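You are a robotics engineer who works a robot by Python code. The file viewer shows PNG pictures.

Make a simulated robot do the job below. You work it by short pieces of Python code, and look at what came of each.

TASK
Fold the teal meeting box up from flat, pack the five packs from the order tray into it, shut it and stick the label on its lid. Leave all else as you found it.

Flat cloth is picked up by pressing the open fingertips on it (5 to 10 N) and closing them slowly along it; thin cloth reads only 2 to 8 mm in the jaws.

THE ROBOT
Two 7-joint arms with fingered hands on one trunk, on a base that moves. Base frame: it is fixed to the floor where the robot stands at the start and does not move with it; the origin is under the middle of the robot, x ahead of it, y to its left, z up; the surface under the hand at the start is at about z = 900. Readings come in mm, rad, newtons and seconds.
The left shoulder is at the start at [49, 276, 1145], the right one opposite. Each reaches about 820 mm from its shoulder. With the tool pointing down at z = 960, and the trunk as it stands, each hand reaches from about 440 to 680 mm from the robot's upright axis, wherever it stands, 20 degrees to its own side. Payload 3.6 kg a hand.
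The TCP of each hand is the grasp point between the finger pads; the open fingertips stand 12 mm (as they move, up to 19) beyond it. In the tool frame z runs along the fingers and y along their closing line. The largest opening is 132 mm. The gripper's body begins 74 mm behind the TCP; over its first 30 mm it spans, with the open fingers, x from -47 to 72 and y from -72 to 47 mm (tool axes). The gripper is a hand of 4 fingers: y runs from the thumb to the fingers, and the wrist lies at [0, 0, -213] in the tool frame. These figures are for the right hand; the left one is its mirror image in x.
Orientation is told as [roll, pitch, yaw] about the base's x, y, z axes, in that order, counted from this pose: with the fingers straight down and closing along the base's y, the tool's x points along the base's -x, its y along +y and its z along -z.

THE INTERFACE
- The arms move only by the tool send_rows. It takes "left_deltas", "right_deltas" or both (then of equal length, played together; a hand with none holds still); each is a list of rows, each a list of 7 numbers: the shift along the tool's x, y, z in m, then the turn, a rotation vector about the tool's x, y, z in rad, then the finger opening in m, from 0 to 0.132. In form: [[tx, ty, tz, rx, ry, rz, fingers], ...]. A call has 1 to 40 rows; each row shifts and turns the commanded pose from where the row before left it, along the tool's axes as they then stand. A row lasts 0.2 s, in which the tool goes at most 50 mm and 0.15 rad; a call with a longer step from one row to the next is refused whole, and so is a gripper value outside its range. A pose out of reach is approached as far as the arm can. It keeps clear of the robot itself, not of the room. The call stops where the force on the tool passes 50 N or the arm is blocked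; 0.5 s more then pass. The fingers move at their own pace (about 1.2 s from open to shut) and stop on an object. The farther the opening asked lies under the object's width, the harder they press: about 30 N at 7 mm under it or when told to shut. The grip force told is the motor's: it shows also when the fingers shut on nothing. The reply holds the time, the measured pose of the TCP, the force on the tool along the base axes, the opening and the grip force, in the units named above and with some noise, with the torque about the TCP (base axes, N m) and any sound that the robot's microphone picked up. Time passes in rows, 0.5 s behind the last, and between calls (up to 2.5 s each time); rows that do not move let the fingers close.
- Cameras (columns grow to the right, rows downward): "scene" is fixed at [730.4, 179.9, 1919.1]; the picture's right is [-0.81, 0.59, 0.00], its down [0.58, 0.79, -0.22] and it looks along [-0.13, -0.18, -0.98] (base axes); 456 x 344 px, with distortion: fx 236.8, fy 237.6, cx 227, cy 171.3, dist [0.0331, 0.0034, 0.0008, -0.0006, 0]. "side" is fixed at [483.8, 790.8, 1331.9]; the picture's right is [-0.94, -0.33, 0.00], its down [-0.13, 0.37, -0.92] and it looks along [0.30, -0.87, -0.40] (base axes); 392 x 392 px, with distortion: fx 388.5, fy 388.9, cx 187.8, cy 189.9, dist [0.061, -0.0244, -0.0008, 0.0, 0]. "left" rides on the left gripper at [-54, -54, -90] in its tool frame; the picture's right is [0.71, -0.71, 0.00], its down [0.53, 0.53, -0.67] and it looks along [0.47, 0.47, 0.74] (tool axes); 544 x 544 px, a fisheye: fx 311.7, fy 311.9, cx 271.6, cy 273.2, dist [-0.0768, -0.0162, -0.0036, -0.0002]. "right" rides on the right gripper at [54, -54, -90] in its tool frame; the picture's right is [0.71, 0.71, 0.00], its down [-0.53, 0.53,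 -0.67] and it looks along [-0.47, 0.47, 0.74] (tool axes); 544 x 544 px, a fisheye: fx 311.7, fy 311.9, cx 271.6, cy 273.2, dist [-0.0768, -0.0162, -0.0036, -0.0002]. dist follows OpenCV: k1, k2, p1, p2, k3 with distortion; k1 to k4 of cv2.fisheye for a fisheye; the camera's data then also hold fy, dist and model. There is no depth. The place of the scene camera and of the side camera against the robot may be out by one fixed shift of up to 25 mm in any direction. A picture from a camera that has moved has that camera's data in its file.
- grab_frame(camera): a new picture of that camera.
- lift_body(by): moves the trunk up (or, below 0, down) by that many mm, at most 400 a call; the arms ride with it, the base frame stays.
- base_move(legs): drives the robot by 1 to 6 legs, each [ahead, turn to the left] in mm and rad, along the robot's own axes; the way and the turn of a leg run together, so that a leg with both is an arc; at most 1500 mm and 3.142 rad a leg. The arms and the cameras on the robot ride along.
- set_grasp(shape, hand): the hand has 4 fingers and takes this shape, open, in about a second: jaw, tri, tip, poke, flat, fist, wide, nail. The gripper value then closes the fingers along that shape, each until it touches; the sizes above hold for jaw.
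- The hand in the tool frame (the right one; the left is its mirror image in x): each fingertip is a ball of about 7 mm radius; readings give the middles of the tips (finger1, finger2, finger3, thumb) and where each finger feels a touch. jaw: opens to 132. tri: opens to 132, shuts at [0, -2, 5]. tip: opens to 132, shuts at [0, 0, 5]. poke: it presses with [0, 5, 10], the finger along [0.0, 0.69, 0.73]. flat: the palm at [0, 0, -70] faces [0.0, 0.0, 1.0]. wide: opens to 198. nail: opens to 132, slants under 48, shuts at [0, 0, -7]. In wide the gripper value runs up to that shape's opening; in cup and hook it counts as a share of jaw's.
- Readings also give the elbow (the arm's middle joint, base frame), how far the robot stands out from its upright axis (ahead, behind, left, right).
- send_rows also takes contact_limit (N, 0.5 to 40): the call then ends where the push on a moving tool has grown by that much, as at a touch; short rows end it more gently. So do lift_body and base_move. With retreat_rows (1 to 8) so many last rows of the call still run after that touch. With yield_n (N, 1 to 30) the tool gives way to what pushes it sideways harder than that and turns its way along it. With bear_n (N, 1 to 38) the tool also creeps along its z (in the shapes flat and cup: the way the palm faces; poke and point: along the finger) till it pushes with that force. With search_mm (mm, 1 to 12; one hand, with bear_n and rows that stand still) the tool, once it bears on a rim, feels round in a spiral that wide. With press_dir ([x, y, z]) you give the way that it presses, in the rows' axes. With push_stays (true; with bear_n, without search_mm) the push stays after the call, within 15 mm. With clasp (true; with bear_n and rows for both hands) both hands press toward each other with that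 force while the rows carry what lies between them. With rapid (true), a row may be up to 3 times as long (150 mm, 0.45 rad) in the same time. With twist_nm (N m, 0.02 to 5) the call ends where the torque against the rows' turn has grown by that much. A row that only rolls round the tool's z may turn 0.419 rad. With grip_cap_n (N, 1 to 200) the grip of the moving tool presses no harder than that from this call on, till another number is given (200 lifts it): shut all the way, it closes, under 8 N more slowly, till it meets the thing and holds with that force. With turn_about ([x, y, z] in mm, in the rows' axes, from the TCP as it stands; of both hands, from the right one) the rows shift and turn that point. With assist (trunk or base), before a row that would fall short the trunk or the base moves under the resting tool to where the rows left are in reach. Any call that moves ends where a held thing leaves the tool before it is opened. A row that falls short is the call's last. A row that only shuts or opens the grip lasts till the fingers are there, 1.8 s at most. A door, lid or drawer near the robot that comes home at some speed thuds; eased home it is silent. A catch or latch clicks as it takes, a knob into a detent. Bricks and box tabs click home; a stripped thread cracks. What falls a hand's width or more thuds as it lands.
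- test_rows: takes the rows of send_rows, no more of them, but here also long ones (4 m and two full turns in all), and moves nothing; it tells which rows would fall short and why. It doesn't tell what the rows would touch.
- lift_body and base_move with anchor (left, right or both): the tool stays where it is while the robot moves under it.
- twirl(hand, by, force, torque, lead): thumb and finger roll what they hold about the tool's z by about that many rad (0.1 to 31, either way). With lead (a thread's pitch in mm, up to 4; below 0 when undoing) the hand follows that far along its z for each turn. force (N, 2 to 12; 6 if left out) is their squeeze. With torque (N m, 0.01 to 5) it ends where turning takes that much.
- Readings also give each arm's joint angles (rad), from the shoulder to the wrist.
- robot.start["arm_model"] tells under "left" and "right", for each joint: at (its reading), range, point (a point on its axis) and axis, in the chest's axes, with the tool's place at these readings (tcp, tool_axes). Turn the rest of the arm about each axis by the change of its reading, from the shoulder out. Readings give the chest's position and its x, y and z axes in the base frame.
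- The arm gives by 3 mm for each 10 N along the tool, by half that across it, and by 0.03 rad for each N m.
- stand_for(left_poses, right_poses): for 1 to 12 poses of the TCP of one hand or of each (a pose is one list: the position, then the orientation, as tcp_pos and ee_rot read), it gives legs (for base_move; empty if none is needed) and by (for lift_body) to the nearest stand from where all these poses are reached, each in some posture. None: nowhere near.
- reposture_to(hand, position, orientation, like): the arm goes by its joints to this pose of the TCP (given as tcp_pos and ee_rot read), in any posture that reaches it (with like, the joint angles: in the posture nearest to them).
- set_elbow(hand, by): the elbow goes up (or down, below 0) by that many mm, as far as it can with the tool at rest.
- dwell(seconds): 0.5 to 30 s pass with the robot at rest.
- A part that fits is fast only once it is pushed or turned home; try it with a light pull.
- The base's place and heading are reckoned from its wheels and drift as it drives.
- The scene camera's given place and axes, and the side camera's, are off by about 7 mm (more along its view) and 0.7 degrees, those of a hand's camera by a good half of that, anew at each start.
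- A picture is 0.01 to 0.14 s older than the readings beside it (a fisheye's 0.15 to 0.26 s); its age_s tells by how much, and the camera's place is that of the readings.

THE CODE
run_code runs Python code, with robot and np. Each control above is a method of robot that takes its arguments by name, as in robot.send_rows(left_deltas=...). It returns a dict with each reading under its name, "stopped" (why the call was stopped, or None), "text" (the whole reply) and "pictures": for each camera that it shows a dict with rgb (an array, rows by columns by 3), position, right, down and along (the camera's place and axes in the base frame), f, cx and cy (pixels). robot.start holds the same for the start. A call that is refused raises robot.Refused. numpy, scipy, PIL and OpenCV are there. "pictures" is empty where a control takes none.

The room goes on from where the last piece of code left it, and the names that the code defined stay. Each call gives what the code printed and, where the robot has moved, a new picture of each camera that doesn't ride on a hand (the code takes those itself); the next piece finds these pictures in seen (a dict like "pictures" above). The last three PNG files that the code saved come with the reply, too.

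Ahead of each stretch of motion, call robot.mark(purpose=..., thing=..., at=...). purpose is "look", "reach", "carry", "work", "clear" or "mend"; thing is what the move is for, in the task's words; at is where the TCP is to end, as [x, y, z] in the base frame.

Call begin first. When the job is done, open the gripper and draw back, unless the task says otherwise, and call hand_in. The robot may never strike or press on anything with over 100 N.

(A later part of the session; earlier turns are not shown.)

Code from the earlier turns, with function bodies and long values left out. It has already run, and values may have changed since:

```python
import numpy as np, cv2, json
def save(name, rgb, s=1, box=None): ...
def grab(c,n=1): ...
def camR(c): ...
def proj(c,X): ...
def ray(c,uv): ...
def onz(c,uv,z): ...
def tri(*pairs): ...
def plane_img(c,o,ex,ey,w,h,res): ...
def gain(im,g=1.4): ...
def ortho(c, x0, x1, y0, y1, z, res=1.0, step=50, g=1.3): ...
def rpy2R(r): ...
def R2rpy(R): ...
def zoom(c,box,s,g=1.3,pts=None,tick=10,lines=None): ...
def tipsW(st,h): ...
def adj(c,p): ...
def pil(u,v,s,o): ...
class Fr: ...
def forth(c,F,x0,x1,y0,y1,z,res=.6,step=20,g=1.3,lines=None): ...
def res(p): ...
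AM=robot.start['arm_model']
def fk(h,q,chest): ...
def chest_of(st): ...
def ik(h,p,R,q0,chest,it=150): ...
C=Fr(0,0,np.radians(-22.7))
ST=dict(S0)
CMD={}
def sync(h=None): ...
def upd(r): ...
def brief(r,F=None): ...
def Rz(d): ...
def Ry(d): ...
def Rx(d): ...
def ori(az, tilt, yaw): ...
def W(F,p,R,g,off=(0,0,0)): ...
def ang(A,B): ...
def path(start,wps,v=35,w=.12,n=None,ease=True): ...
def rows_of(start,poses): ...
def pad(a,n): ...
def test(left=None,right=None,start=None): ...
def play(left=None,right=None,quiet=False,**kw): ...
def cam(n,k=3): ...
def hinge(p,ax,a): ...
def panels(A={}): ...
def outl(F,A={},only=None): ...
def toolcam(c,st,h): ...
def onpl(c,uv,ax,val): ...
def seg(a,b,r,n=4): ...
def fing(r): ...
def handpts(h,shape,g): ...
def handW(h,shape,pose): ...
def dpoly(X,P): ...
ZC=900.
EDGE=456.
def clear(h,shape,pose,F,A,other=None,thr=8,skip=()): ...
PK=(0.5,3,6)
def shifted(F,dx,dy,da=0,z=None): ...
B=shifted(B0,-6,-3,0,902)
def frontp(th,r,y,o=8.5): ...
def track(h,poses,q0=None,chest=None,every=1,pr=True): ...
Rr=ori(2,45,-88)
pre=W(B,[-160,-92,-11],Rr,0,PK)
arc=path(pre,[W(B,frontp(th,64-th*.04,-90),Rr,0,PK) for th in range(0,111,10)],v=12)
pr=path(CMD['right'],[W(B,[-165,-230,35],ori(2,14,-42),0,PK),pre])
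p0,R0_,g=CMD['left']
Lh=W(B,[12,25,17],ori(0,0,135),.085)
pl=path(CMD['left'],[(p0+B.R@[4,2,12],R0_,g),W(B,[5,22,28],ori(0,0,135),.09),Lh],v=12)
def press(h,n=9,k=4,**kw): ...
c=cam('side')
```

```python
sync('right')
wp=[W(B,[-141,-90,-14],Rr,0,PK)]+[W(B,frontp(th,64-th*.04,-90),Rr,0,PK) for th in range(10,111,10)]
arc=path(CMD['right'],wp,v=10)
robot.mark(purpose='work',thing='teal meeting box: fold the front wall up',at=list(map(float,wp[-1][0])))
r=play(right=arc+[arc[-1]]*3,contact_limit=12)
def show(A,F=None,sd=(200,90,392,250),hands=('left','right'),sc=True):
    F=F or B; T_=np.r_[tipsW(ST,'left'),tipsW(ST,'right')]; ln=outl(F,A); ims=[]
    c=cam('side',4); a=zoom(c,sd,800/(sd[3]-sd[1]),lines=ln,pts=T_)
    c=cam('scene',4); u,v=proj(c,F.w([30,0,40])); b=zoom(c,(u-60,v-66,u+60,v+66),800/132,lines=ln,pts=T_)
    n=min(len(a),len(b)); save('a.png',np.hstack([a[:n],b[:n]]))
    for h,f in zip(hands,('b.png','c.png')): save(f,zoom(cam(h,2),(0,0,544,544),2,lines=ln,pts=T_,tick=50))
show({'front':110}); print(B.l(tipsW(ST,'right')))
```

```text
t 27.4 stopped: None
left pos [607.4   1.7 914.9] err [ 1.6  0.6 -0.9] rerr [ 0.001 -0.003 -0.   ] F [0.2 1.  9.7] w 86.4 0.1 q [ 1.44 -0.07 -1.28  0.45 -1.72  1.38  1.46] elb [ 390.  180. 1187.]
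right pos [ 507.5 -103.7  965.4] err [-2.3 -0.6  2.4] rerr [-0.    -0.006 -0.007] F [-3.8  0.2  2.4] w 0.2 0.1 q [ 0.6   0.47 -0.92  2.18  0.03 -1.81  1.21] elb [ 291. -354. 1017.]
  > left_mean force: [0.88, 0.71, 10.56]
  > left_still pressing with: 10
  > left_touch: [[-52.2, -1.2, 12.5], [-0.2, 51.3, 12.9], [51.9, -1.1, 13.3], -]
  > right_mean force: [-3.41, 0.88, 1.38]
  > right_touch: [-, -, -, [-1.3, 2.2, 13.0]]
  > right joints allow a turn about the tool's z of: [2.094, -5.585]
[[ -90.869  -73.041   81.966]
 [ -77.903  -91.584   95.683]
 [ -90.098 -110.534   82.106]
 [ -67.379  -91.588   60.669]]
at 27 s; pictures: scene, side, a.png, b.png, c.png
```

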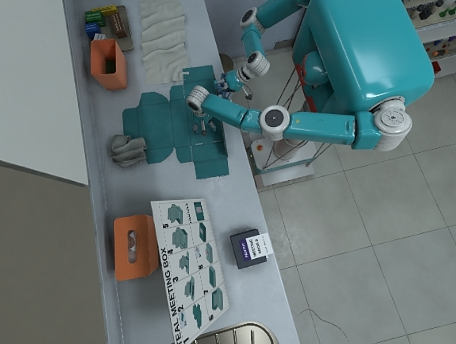

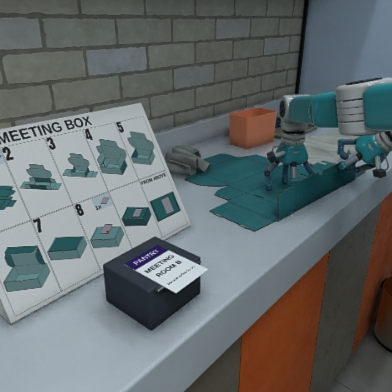

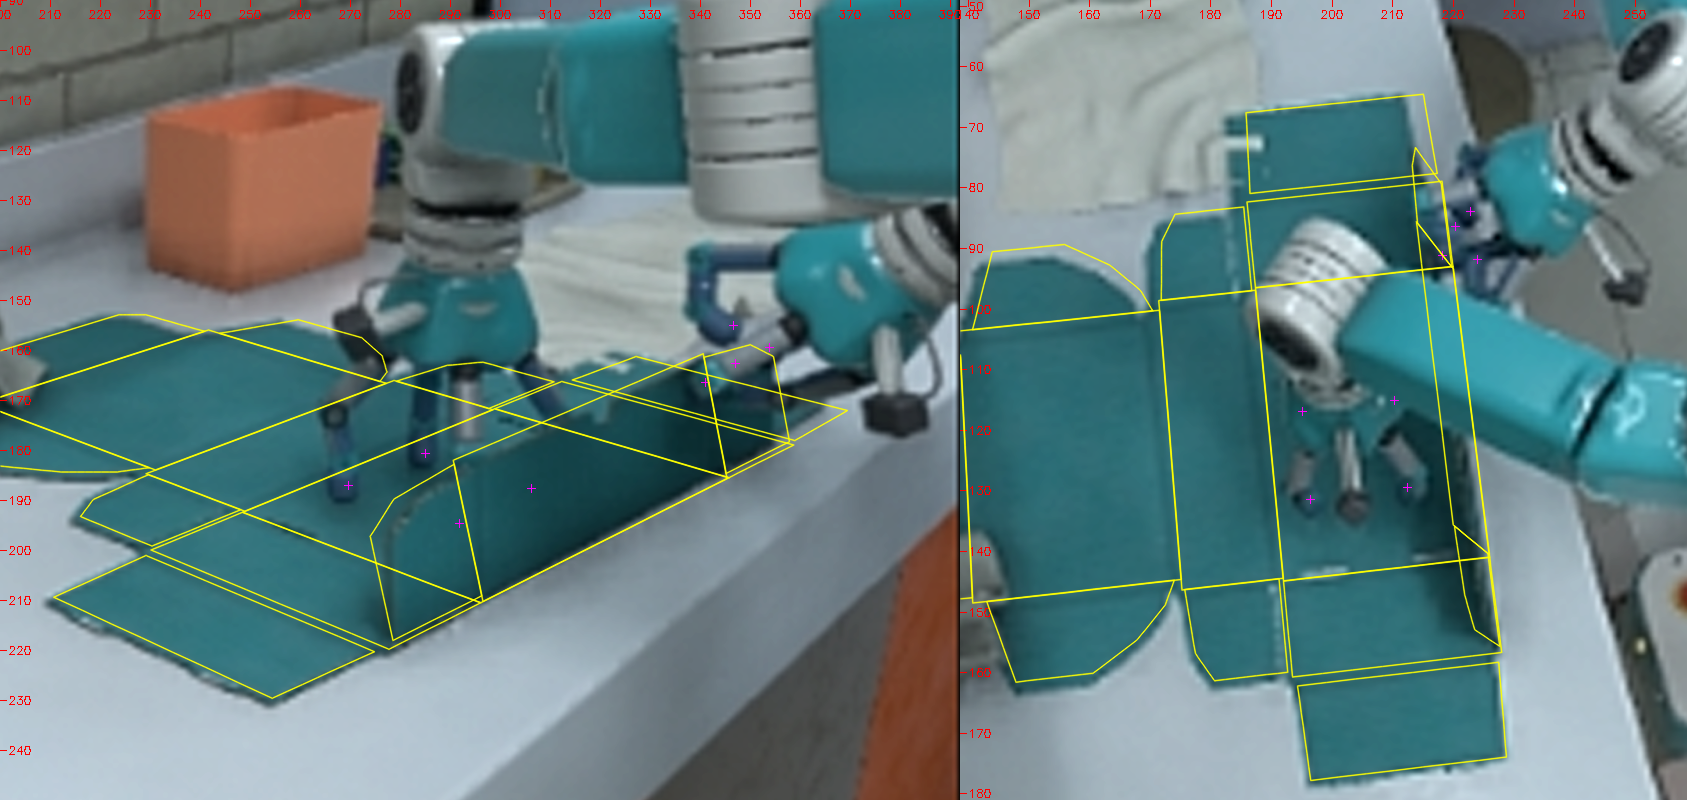

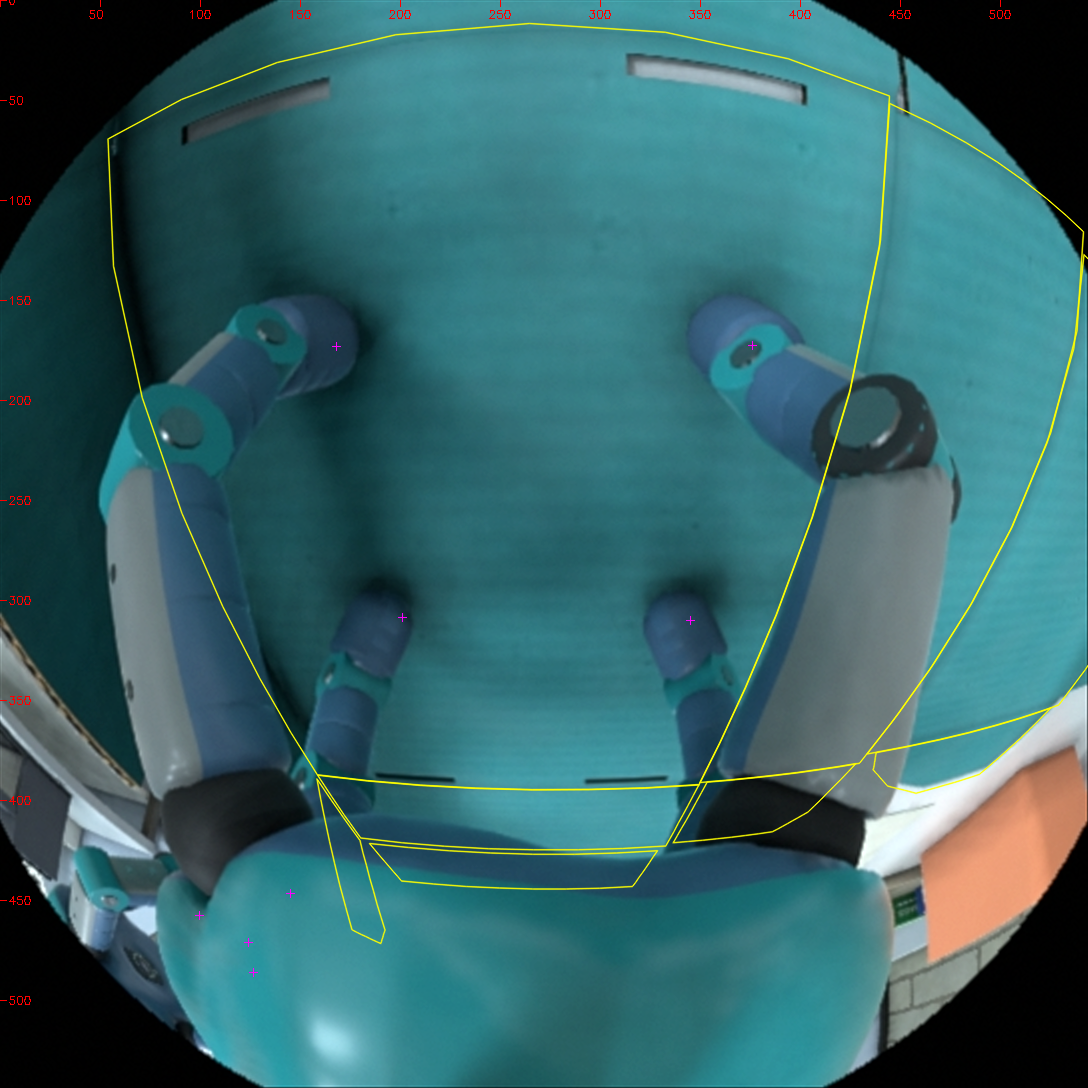

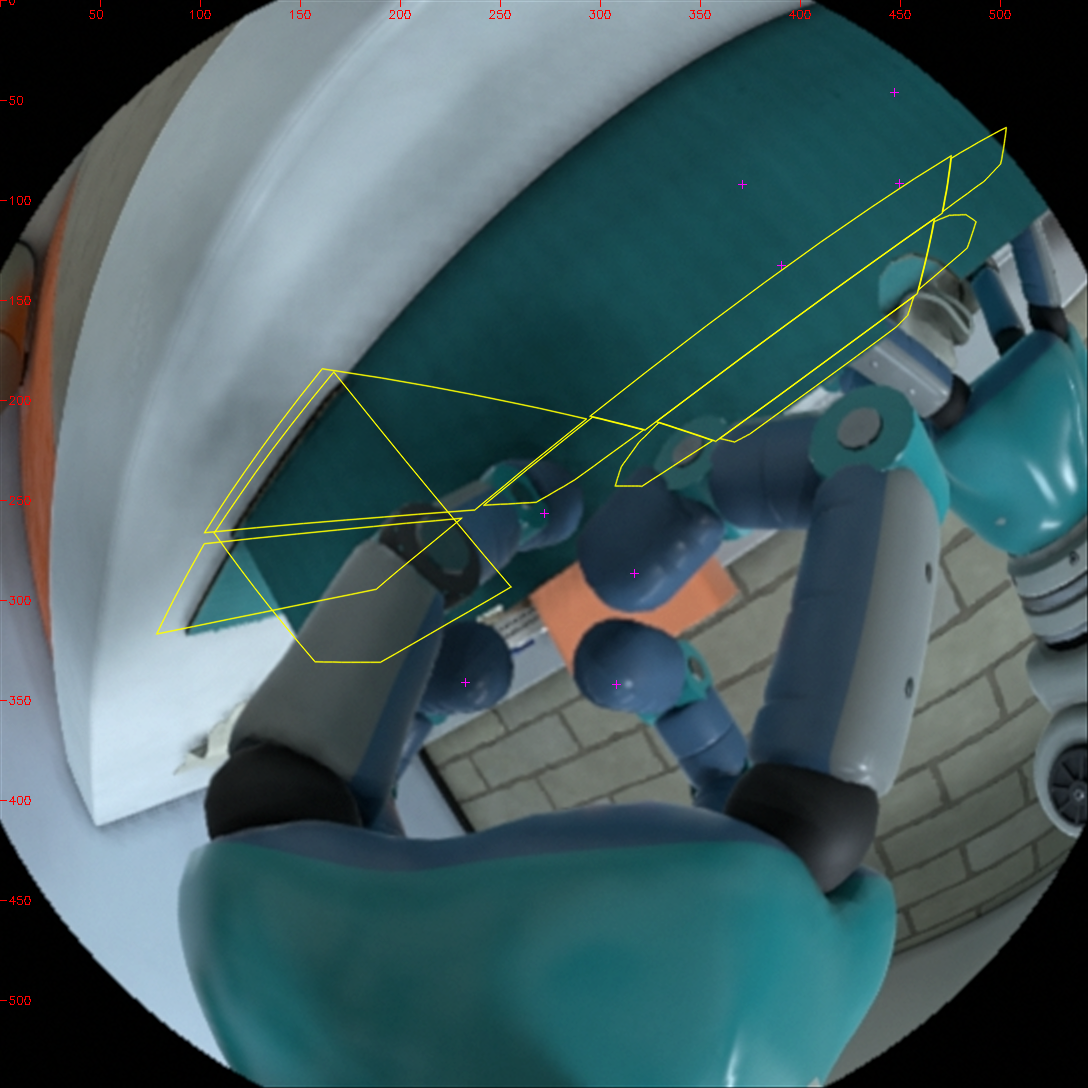

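```python
wp=[W(B,frontp(th,60,-90),Rr,0,PK) for th in (95,80,68)]
robot.mark(purpose='clear',thing='teal meeting box: front wall',at=list(map(float,wp[-1][0])))
arc=path(CMD['right'],wp,v=12)
r=play(right=arc+[arc[-1]]*2)
B=shifted(B,4.5,0.5,0.9)
show({'front':80}); print(B.l(tipsW(ST,'right')))
```

```text
t 28.9 stopped: None
left pos [607.5   1.7 914.7] err [ 1.7  0.5 -1.1] rerr [-0.002 -0.002  0.   ] F [-1.1  1.6  9.9] w 85.8 0.1 q [ 1.44 -0.08 -1.28  0.45 -1.72  1.38  1.45] elb [ 387.  180. 1190.]
right pos [468.  -99.2 955.3] err [ 0.7 -1.2 -1.3] rerr [ 0.001 -0.002 -0.007] F [-0.1  1.4 -0.5] w 0.2 0.1 q [ 0.55  0.46 -1.01  2.26 -0.05 -1.88  1.26] elb [ 275. -352. 1007.]
  > left_mean force: [-0.3, 2.48, 10.81]
  > left_still pressing with: 10
  > left_touch: [[-51.9, -2.2, 12.8], [-0.1, 51.5, 12.1], [50.2, -0.5, 12.4], -]
  > right_mean force: [-0.01, 0.07, -0.32]
  > right joints allow a turn about the tool's z of: [2.269, -5.411]
[[-136.191  -71.686   71.958]
 [-123.463  -90.444   85.606]
 [-136.009 -109.187   72.061]
 [-113.357  -90.982   49.7  ]]
at 29 s; pictures: scene, side, a.png, b.png, c.png
```

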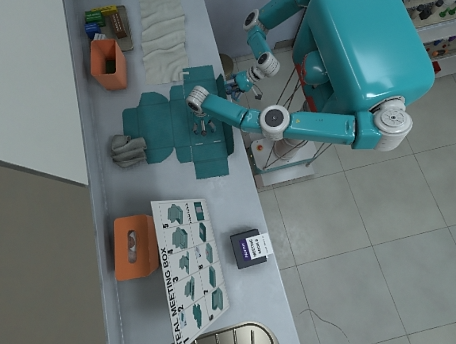

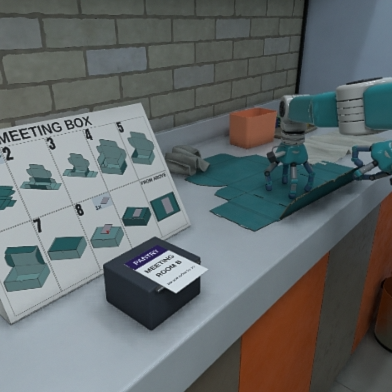

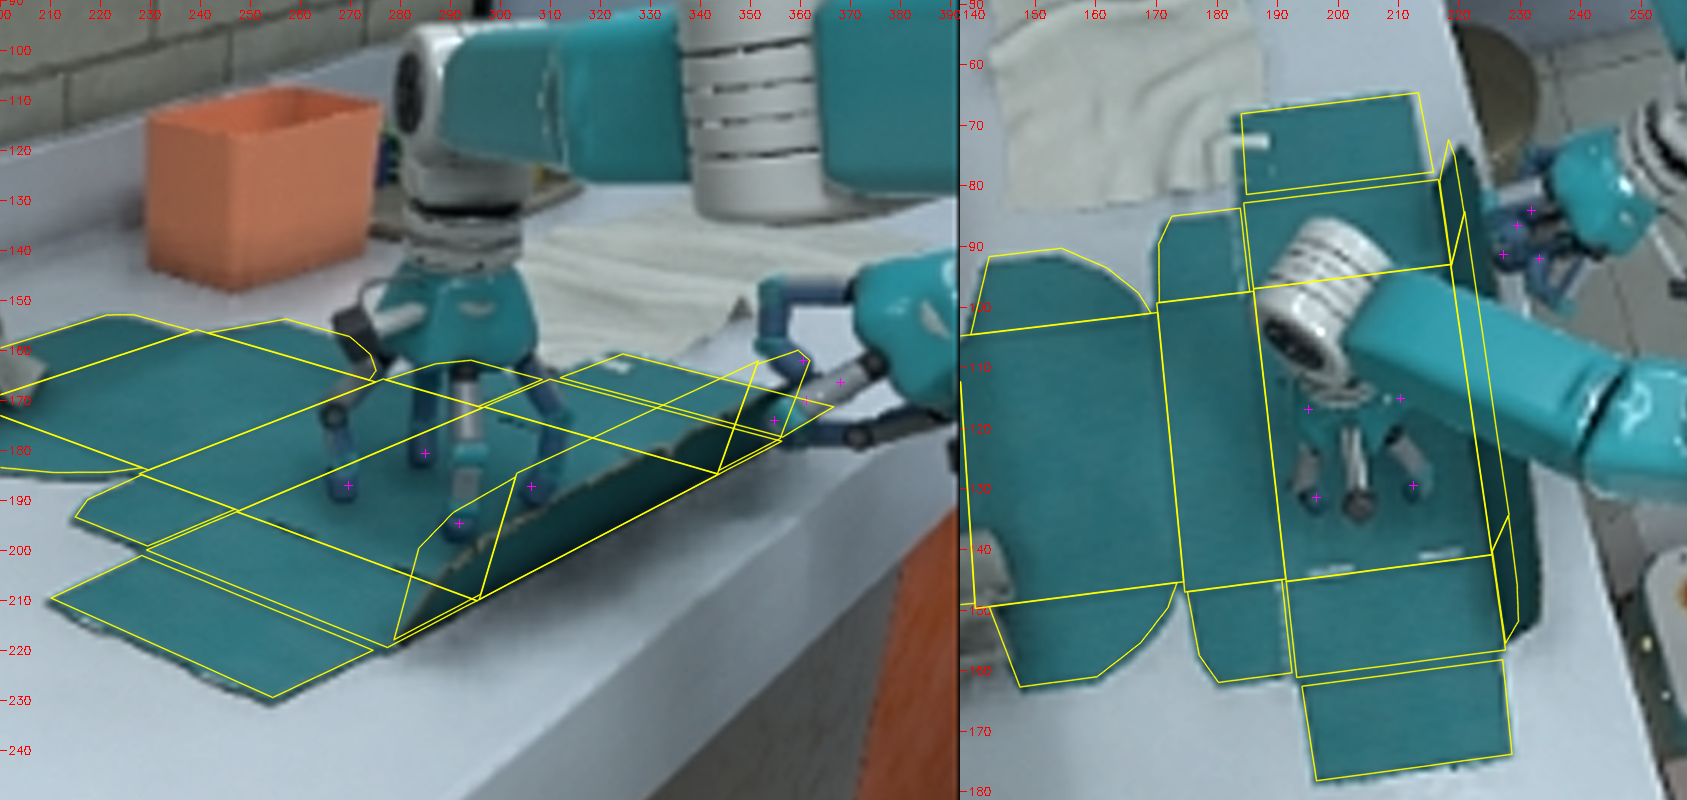

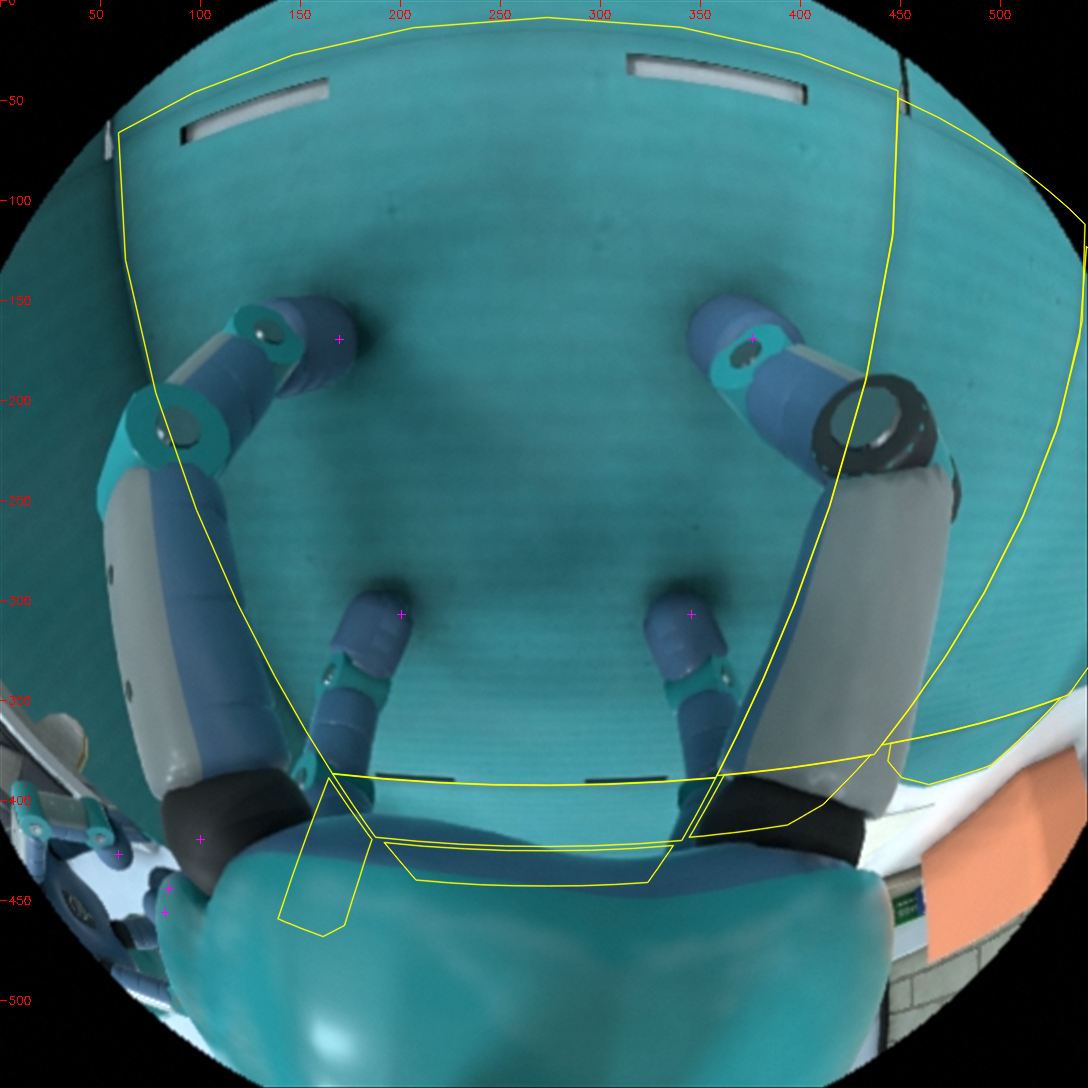

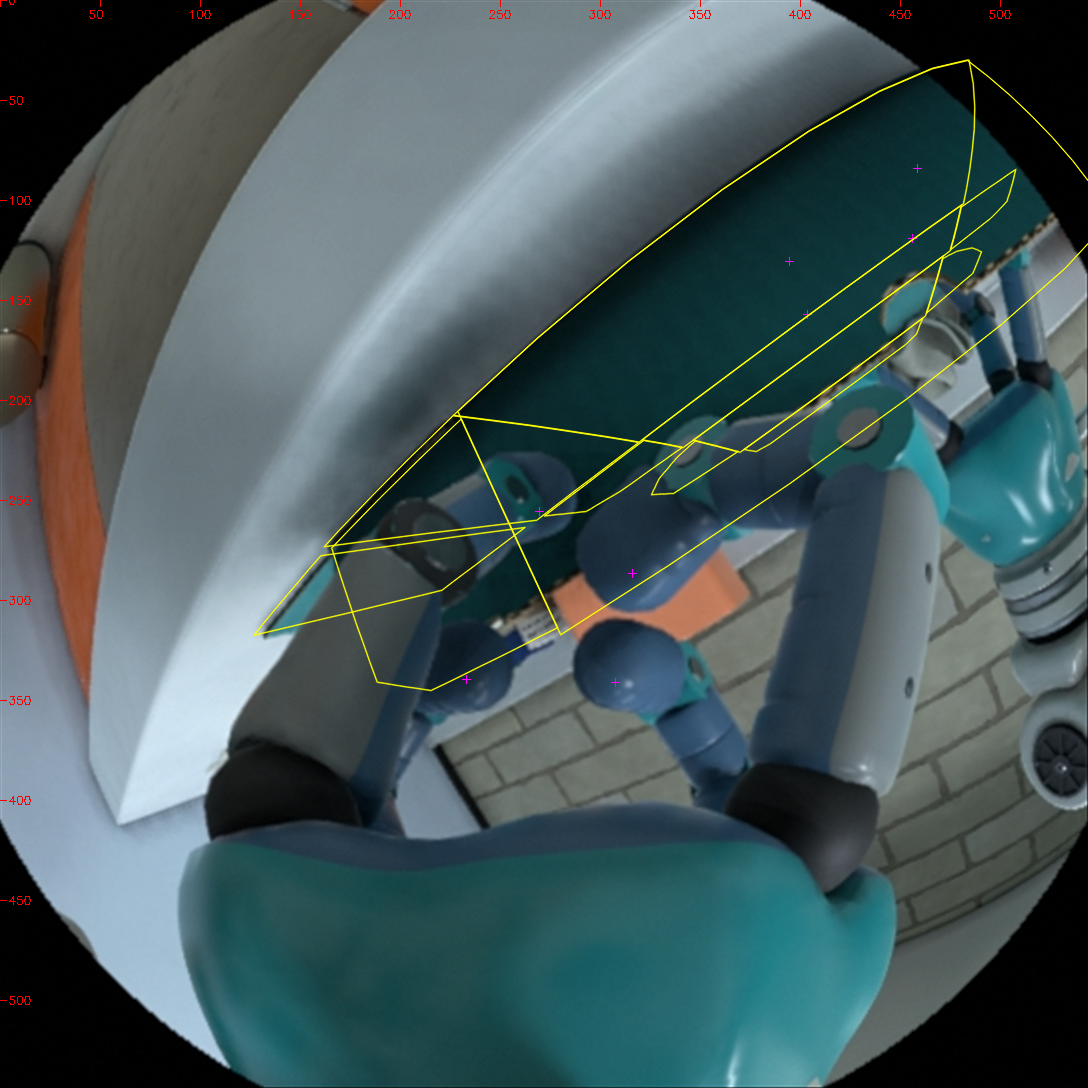

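```python
c=cam('side',8); ln=[]
for a in(55,60,65,70): P=panels({'front':a}); ln+=[B.w(P['efL'][[2,3,4]])]
save('a.png',zoom(c,(270,170,330,230),16,lines=ln))
c=cam('right',2); ln=[]
for a in(55,60,65,70): P=panels({'front':a}); ln+=[B.w(P['front'][[0,3]])]
save('b.png',zoom(c,(220,60,544,360),3.5,lines=ln))
c=cam('left',2); save('c.png',zoom(c,(0,150,200,450),3.5,lines=ln))
```

```text
at 29 s; pictures: a.png, b.png, c.png
```

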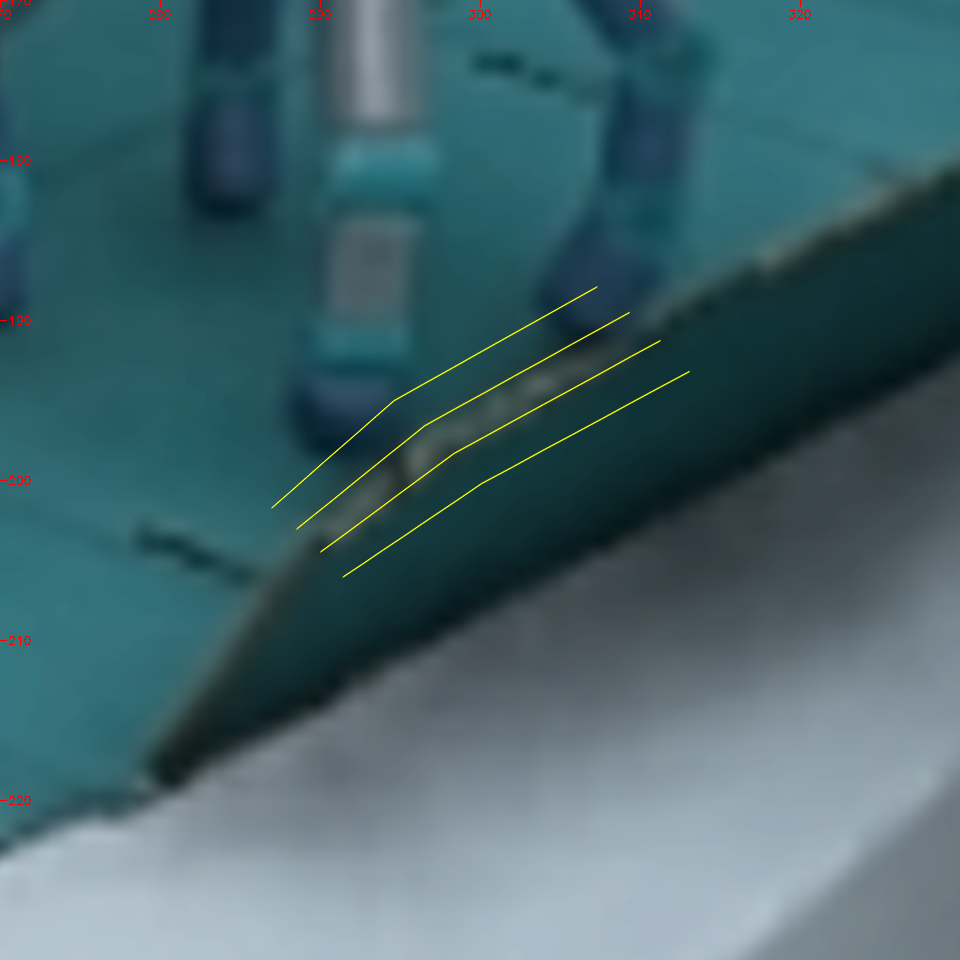

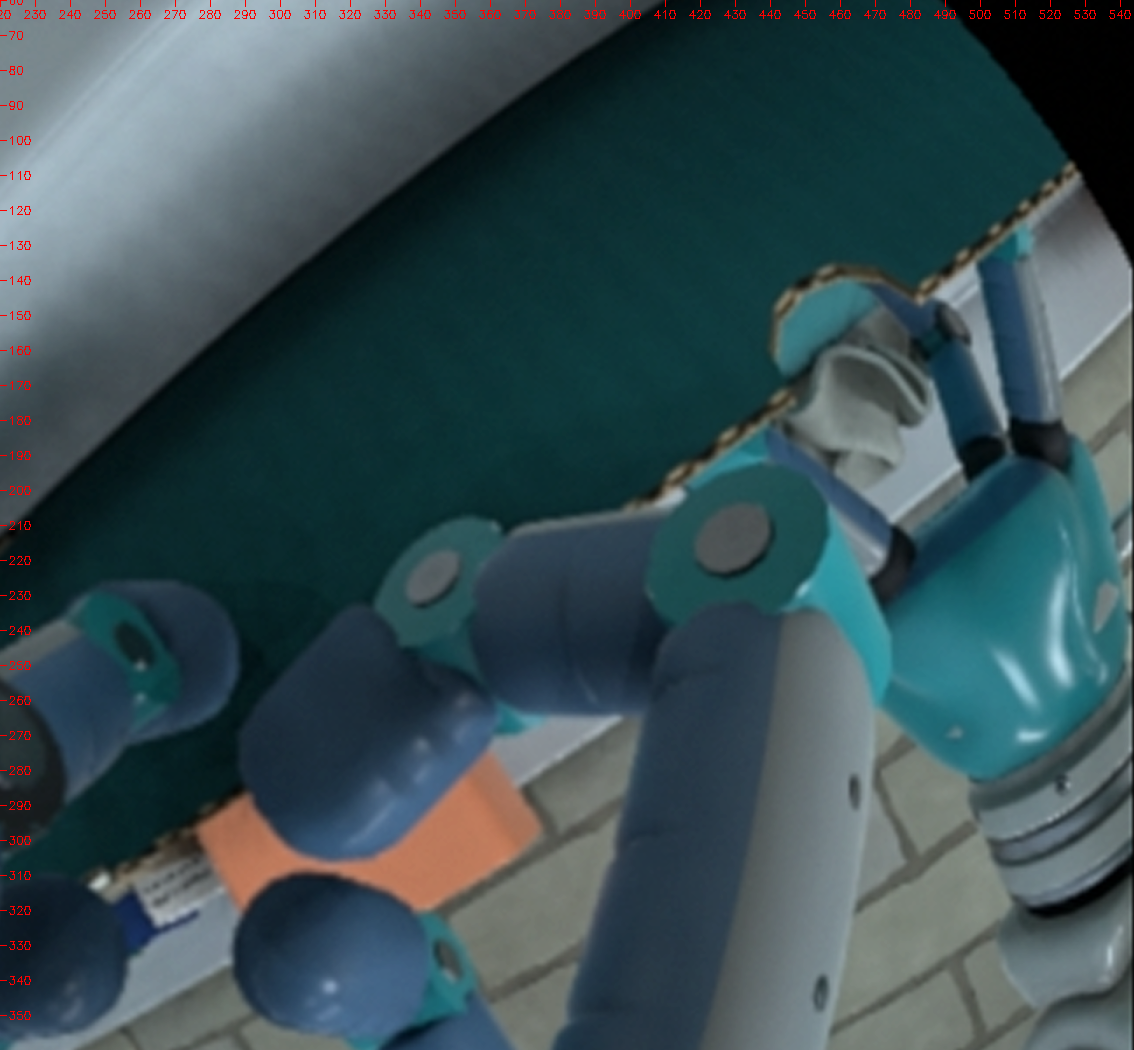

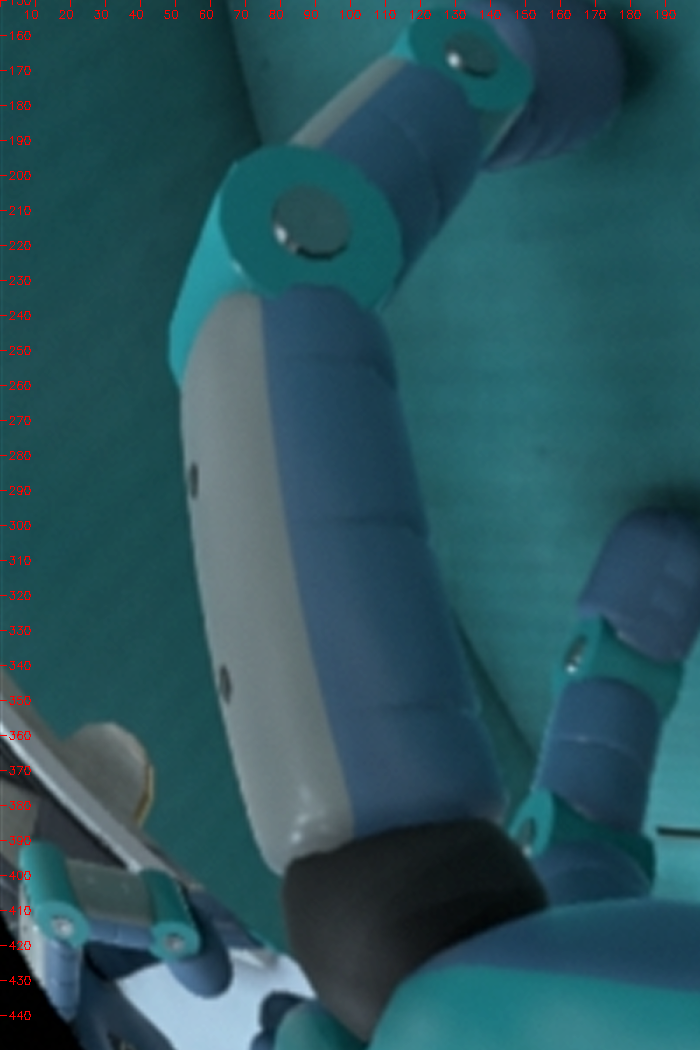

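```python
Lh=W(B,[34,40,15],ori(-90,25,135),.02)
for th in(70,90,110,120,130,138):
    ps=W(B,frontp(th,60,-70),Rr,0,PK); print(th,clear('right','poke',ps,B,{'front':th},('left','jaw',Lh)),clear('left','jaw',Lh,B,{'front':th}))
p0,R0_,g=CMD['left']
pl=path(CMD['left'],[(p0+[0,0,13],R0_,g),W(B,[28,37,30],ori(-90,20,135),.03),W(B,[34,40,21],ori(-90,25,135),.02)],v=12)
track('left',pl,every=3); t=test(left=pl)
```

```text
70 {'front': (0, 'tip3')} {'floor': (-3, 'tip0'), 'counter': (0, 'tip0')}
90 {'front': (0, 'tip3')} {'floor': (-3, 'tip0'), 'counter': (0, 'tip0')}
110 {'front': (0, 'tip3')} {'floor': (-3, 'tip0'), 'counter': (0, 'tip0')}
120 {'front': (0, 'tip3')} {'floor': (-3, 'tip0'), 'counter': (0, 'tip0')}
130 {'front': (0, 'tip3')} {'floor': (-3, 'tip0'), 'counter': (0, 'tip0')}
138 {'front': (0, 'tip3')} {'floor': (-3, 'tip0'), 'counter': (0, 'tip0')}
0 [606.   1. 921.] [ 1.45 -0.06 -1.32  0.47 -1.68  1.38  1.47] marg 0.34 j2 err 0 0.00 sw 597 elb [ 389.  184. 1192.]
3 [619.   9. 932.] [ 1.4   0.13 -1.31  0.68 -1.51  1.25  1.44] marg 0.53 j2 err 0 0.00 sw 585 elb [ 408.  242. 1193.]
6 [633.  15. 923.] [ 1.34  0.18 -1.26  0.64 -1.36  1.15  1.26] marg 0.58 j2 err 0 0.00 sw 588 elb [ 408.  264. 1177.]
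TEST 7 every row is in reach
left fingertips at the last pose, as now bent (base frame): [[572.0, -187.0, 898.0], [542.0, -243.0, 928.0], [603.0, -277.0, 928.0], [634.0, -221.0, 898.0]]
at 29 s; pictures: scene, side
```

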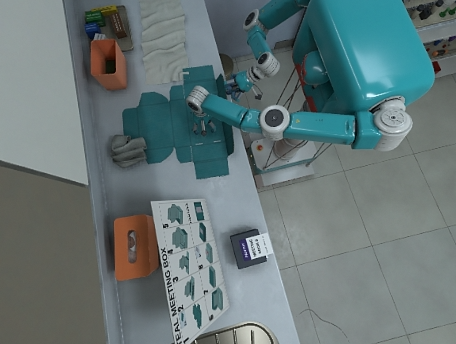

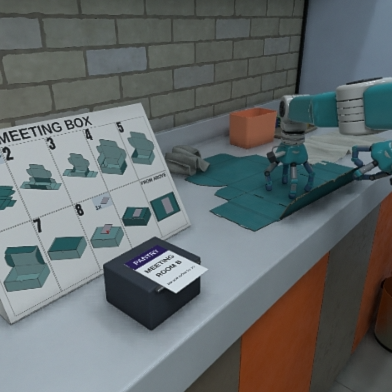

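```python
def press(h,n=9,k=3,**kw):
    d=CMD[h][1].T@np.array([0,0,-1.])
    r=play(**{h:[CMD[h]]*k},bear_n=n,push_stays=True,press_dir=[float(x) for x in d],**kw); sync(h); return r
pl=path(CMD['left'],[(p0+[0,0,15],R0_,g-.008),W(B,[28,37,35],ori(-90,18,135),.025),W(B,[34,40,22],ori(-90,25,135),.02)],v=11)
robot.mark(purpose='reach',thing='teal meeting box: hold the floor down',at=list(map(float,pl[-1][0])))
play(left=pl,quiet=True); press('left',16)
sync('right')
wp=[W(B,frontp(th,60,-90+min(25,(th-60)*.6)),Rr,0,PK) for th in (75,90,100,110,120,128,135)]
arc=path(CMD['right'],wp,v=10)
robot.mark(purpose='work',thing='teal meeting box: crease the front wall',at=list(map(float,wp[-1][0])))
r=play(right=arc+[arc[-1]]*3,contact_limit=12)
show({'front':132}); print(B.l(tipsW(ST,'right')))
```

```text
t 31.9 stopped: None
left pos [632.8  15.6 915.3] err [ 0.2  0.8 -8.7] rerr [ 0.001 -0.001 -0.006] F [-1.9  1.3 16. ] w 20.5 0.1 q [ 1.28  0.14 -1.08  0.6  -1.55  1.21  1.24] elb [ 405.  258. 1167.]
right pos [466.1 -98.  955.1] err [-1.2 -0.1 -1.5] rerr [-0.001 -0.002 -0.008] F [ 0.3 -0.5 -0.7] w 0.2 0.1 q [ 0.55  0.46 -1.01  2.26 -0.05 -1.88  1.26] elb [ 274. -354. 1007.]
  > left_mean force: [-0.39, 1.0, 10.46]
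  > left_still pressing with: 16
  > left_touch: [[-8.8, -4.3, 9.7], -, -, [-3.5, -11.0, 9.0]]
  > right_mean force: [0.21, 0.09, 0.14]
  > left joints allow a turn about the tool's z of: [4.189, -1.745]
t 36.4 stopped: None
left pos [631.6  13.1 921.2] err [-1.2 -2.5  5.9] rerr [ 0.003 -0.004 -0.001] F [ 0.1  0.9 14.5] w 20.3 0.0 q [ 1.29  0.15 -1.09  0.63 -1.55  1.22  1.26] elb [ 405.  260. 1166.]
right pos [539.7 -82.3 955. ] err [-2.4 -0.3  2.4] rerr [0.001 0.    0.005] F [-4.7  0.4  1.6] w 0.2 0.0 q [ 0.66  0.42 -0.92  2.02  0.06 -1.7   1.19] elb [ 304. -337. 1022.]
  > left_mean force: [0.01, -0.07, 14.82]
  > left_still pressing with: 16
  > left_touch: [[-16.8, -4.0, 12.8], -, -, [-4.5, -18.7, 13.6]]
  > right_mean force: [-4.18, 1.13, 1.79]
  > right_touch: [-, -, -, [-4.3, 1.9, 12.5]]
  > right joints allow a turn about the tool's z of: [1.92, -5.585]
[[-67.175 -47.977  71.694]
 [-53.9   -66.37   85.317]
 [-65.943 -85.458  71.798]
 [-44.244 -65.744  50.029]]
at 36 s; pictures: scene, side, a.png, b.png, c.png
```

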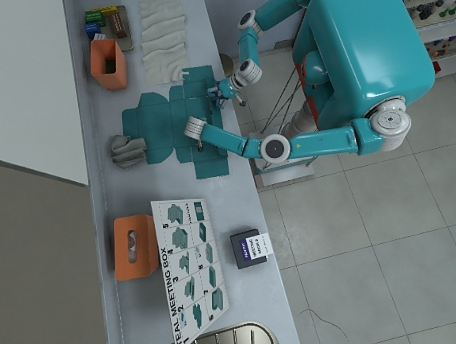

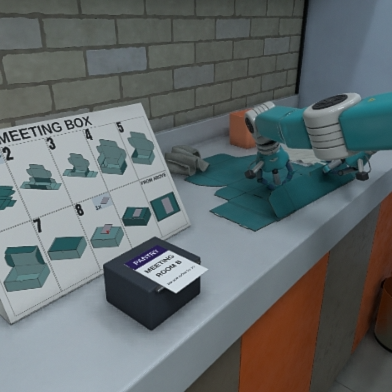

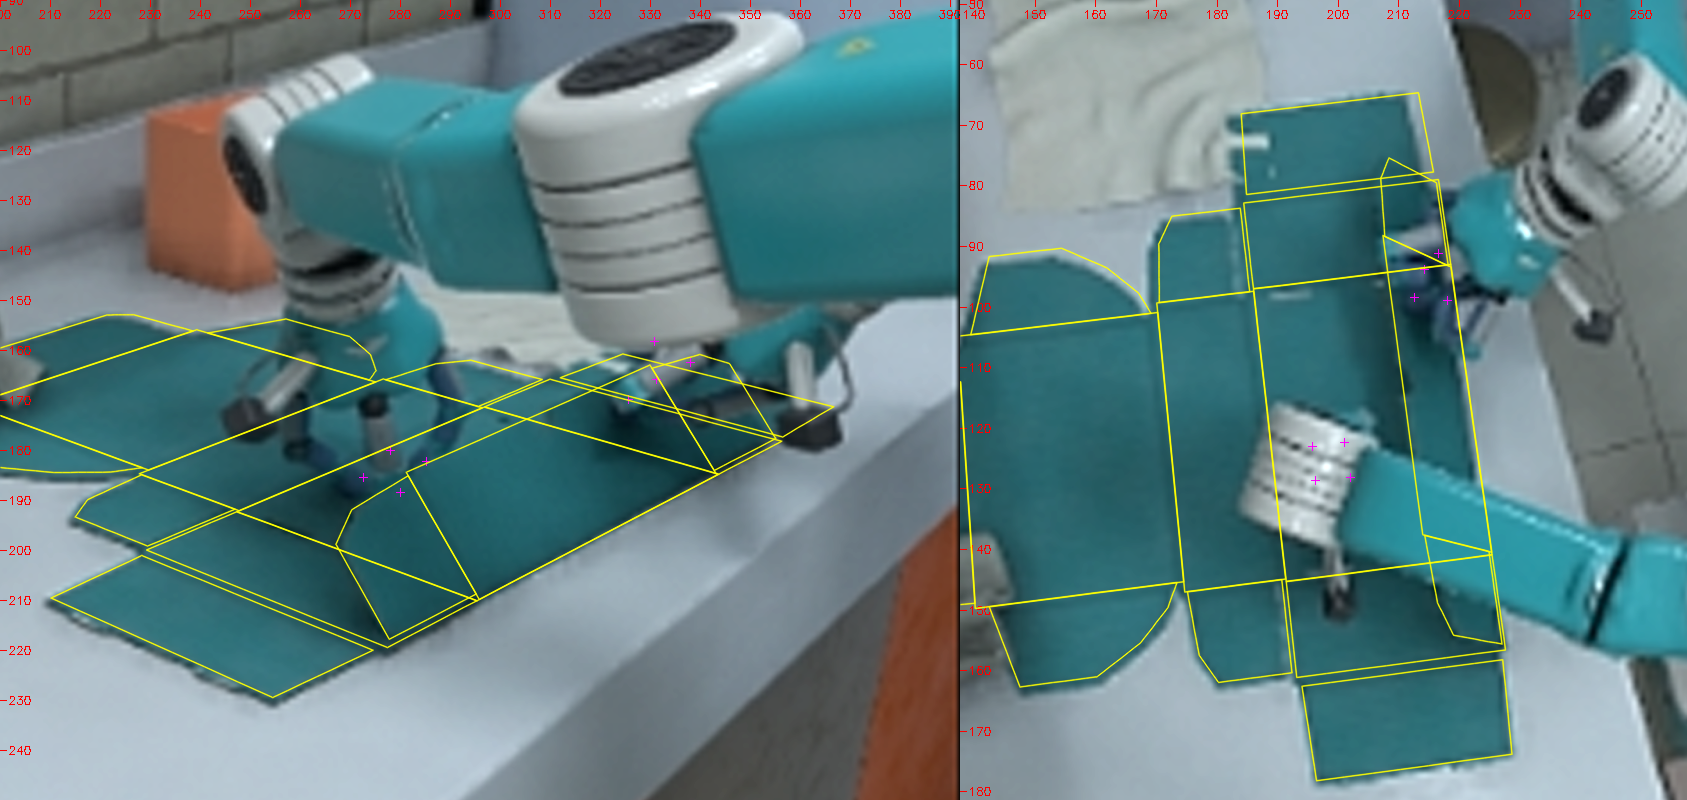

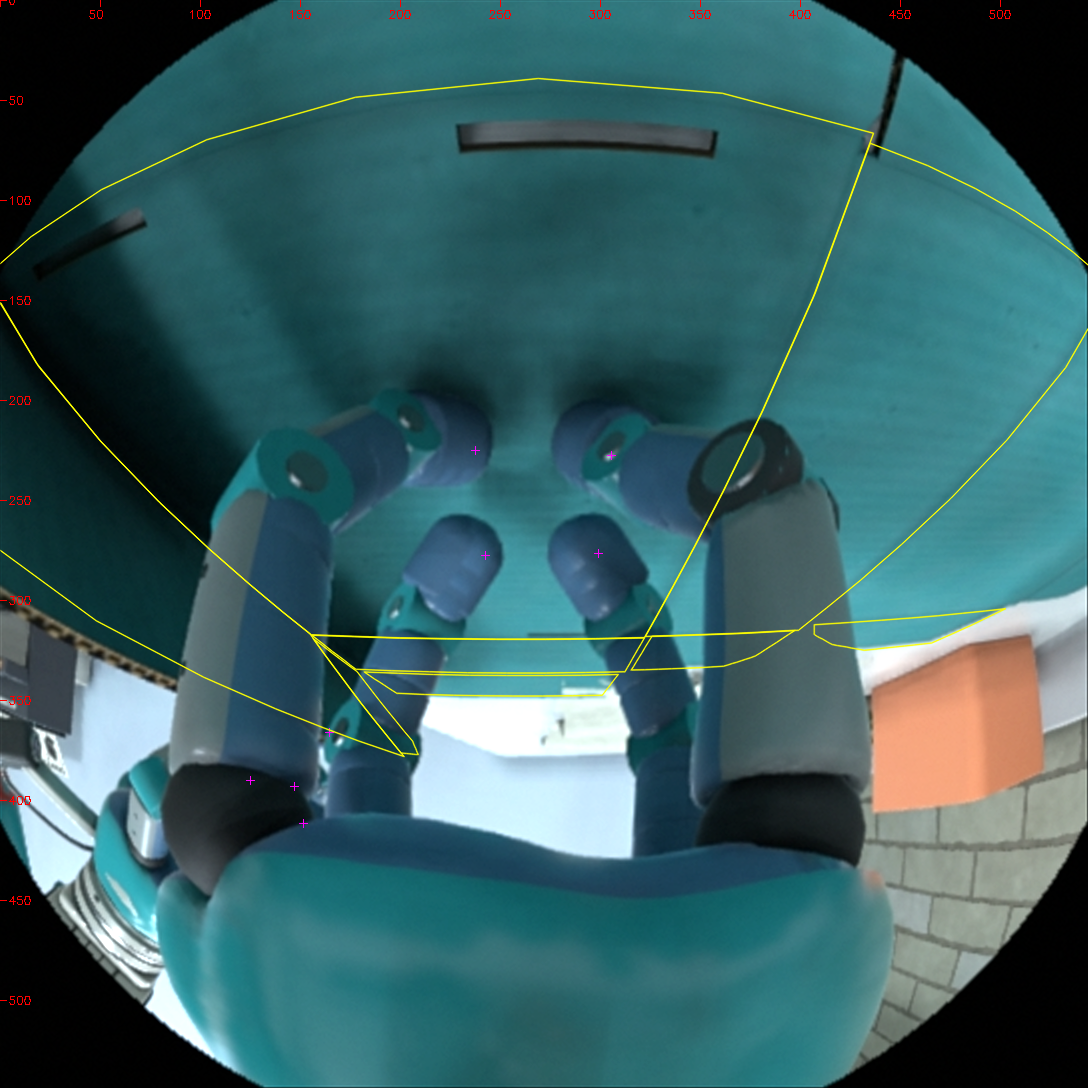

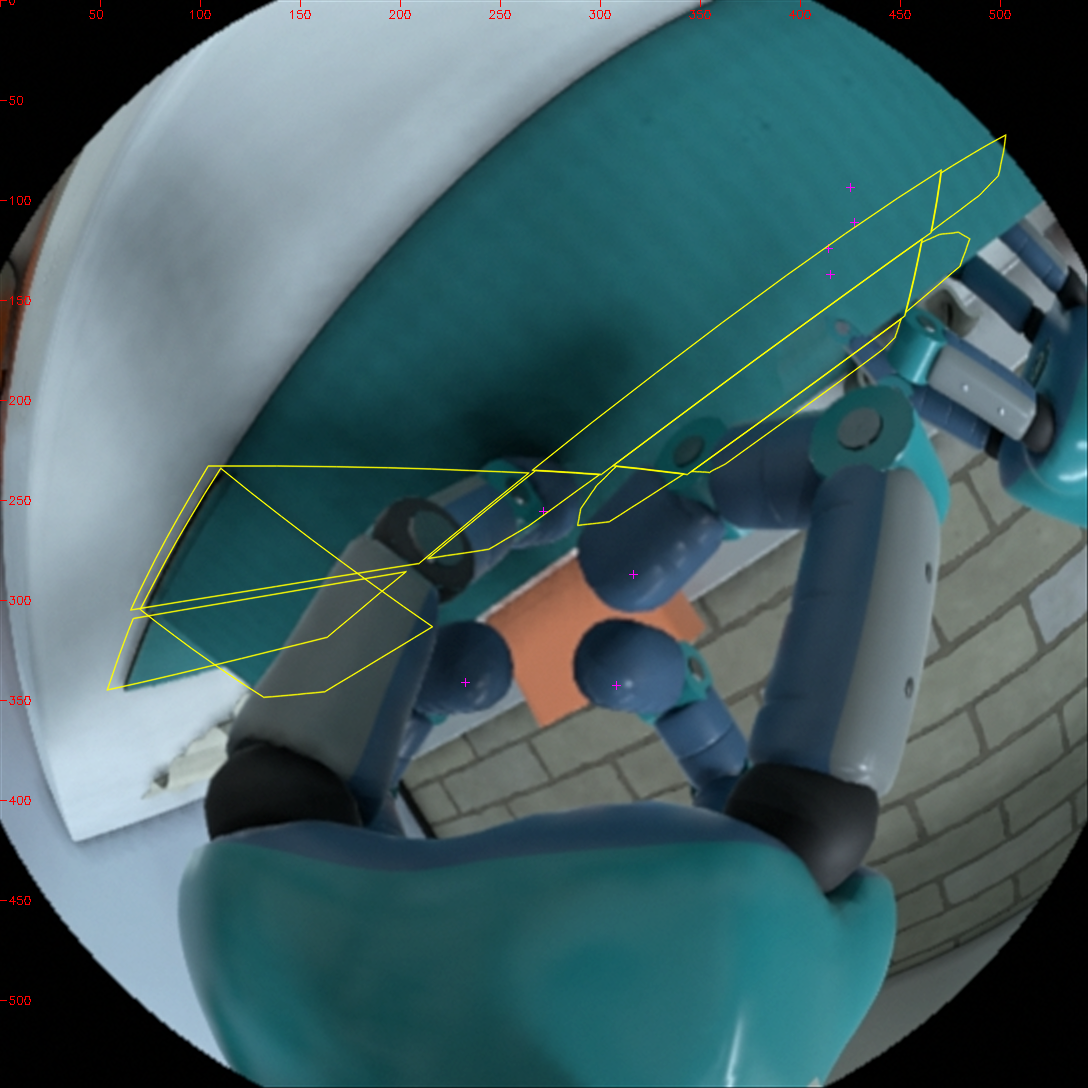

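```python
wp=[W(B,frontp(141,60,-65),Rr,0,PK)]
arc=path(CMD['right'],wp,v=4,ease=False)
r=play(right=arc+[arc[-1]]*2); print(B.l(tipsW(ST,'right'))[3])
wp=[W(B,frontp(120,60,-68),Rr,0,PK),W(B,frontp(100,60,-78),Rr,0,PK),W(B,frontp(78,58,-110),Rr,0,PK)]
robot.mark(purpose='clear',thing='teal meeting box: front wall',at=list(map(float,wp[-1][0])))
r=play(right=path(CMD['right'],wp,v=14))
B=shifted(B,1.5,0,0.4)
def zoom(c,box,s,g=1.3,pts=None,tick=10,lines=None,col=(255,255,0)):
    x0,y0,x1,y1=box
    M=np.array([[s,0,-x0*s],[0,s,-y0*s]],float)
    im=gain(cv2.warpAffine(c['rgb'],M,(int((x1-x0)*s),int((y1-y0)*s)),flags=cv2.INTER_CUBIC),g).copy()
    if tick:
        for x in range(int(np.ceil(x0/tick)*tick),int(x1),tick):
            cv2.line(im,(int((x-x0)*s),0),(int((x-x0)*s),6),(255,0,0),1); cv2.putText(im,str(x),(int((x-x0)*s)-12,18),0,.38,(255,0,0),1)
        for y in range(int(np.ceil(y0/tick)*tick),int(y1),tick):
            cv2.line(im,(0,int((y-y0)*s)),(6,int((y-y0)*s)),(255,0,0),1); cv2.putText(im,str(y),(8,int((y-y0)*s)+4),0,.38,(255,0,0),1)
    if pts is not None:
        for u,v in proj(c,np.array(pts,float).reshape(-1,3)):
            if abs(u)<1000 and abs(v)<1000: cv2.drawMarker(im,(int(round((u-x0)*s)),int(round((v-y0)*s))),(255,0,255),cv2.MARKER_CROSS,9,1)
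    if lines is not None:
        for l in lines:
            l=np.array(l,float); q=np.concatenate([np.linspace(l[i],l[i+1],24) for i in range(len(l)-1)])
            pp=proj(c,q); ok=np.abs(pp-250).max(1)<500; uv=np.round((pp-[x0,y0])*s*4).astype(np.int64)
            for i in range(len(q)-1):
                if ok[i] and ok[i+1] and i%2==0: cv2.line(im,tuple(map(int,uv[i])),tuple(map(int,uv[i+1])),col,1,cv2.LINE_AA,2)
    return im
show({'front':88})
```

```text
t 37.6 stopped: None
left pos [632.9  13.5 918.9] err [ 0.1 -2.1  3.6] rerr [ 0.004 -0.007  0.   ] F [ 1.   1.5 16.3] w 20.4 0.1 q [ 1.29  0.15 -1.09  0.62 -1.55  1.21  1.25] elb [ 403.  258. 1165.]
right pos [546.6 -83.5 951.8] err [-0.4 -1.1  3.3] rerr [0.001 0.    0.005] F [-4.4 -0.4  2.7] w 0.2 0.1 q [ 0.66  0.42 -0.92  2.    0.06 -1.68  1.19] elb [ 304. -337. 1022.]
  > left_mean force: [1.35, 0.56, 14.65]
  > left_still pressing with: 16
  > left_touch: [[-15.1, -4.0, 12.9], -, -, [-4.6, -16.5, 12.6]]
  > right_mean force: [-3.96, 0.83, 3.01]
  > right_touch: [-, -, -, [-3.9, 1.6, 12.8]]
  > right joints allow a turn about the tool's z of: [1.92, -5.585]
[-37.244 -66.246  46.829]
t 39.8 stopped: None
left pos [633.3  13.7 918.8] err [ 0.5 -1.9  3.5] rerr [ 0.003 -0.004 -0.002] F [-0.9  1.7 17.4] w 20.2 0.1 q [ 1.29  0.15 -1.09  0.61 -1.55  1.21  1.25] elb [ 405.  259. 1166.]
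right pos [ 481.5 -122.5  961. ] err [ 0.5 -1.7  1.9] rerr [0.    0.001 0.005] F [-0.5  0.5 -0.5] w 0.2 0.1 q [ 0.54  0.54 -0.94  2.28  0.02 -1.8   1.22] elb [ 270. -379. 1014.]
  > left_still pressing with: 16
  > left_touch: [[-14.8, -4.1, 12.9], -, -, [-3.4, -16.8, 12.0]]
  > right joints allow a turn about the tool's z of: [2.269, -5.585]
at 40 s; pictures: scene, side, a.png, b.png, c.png
```

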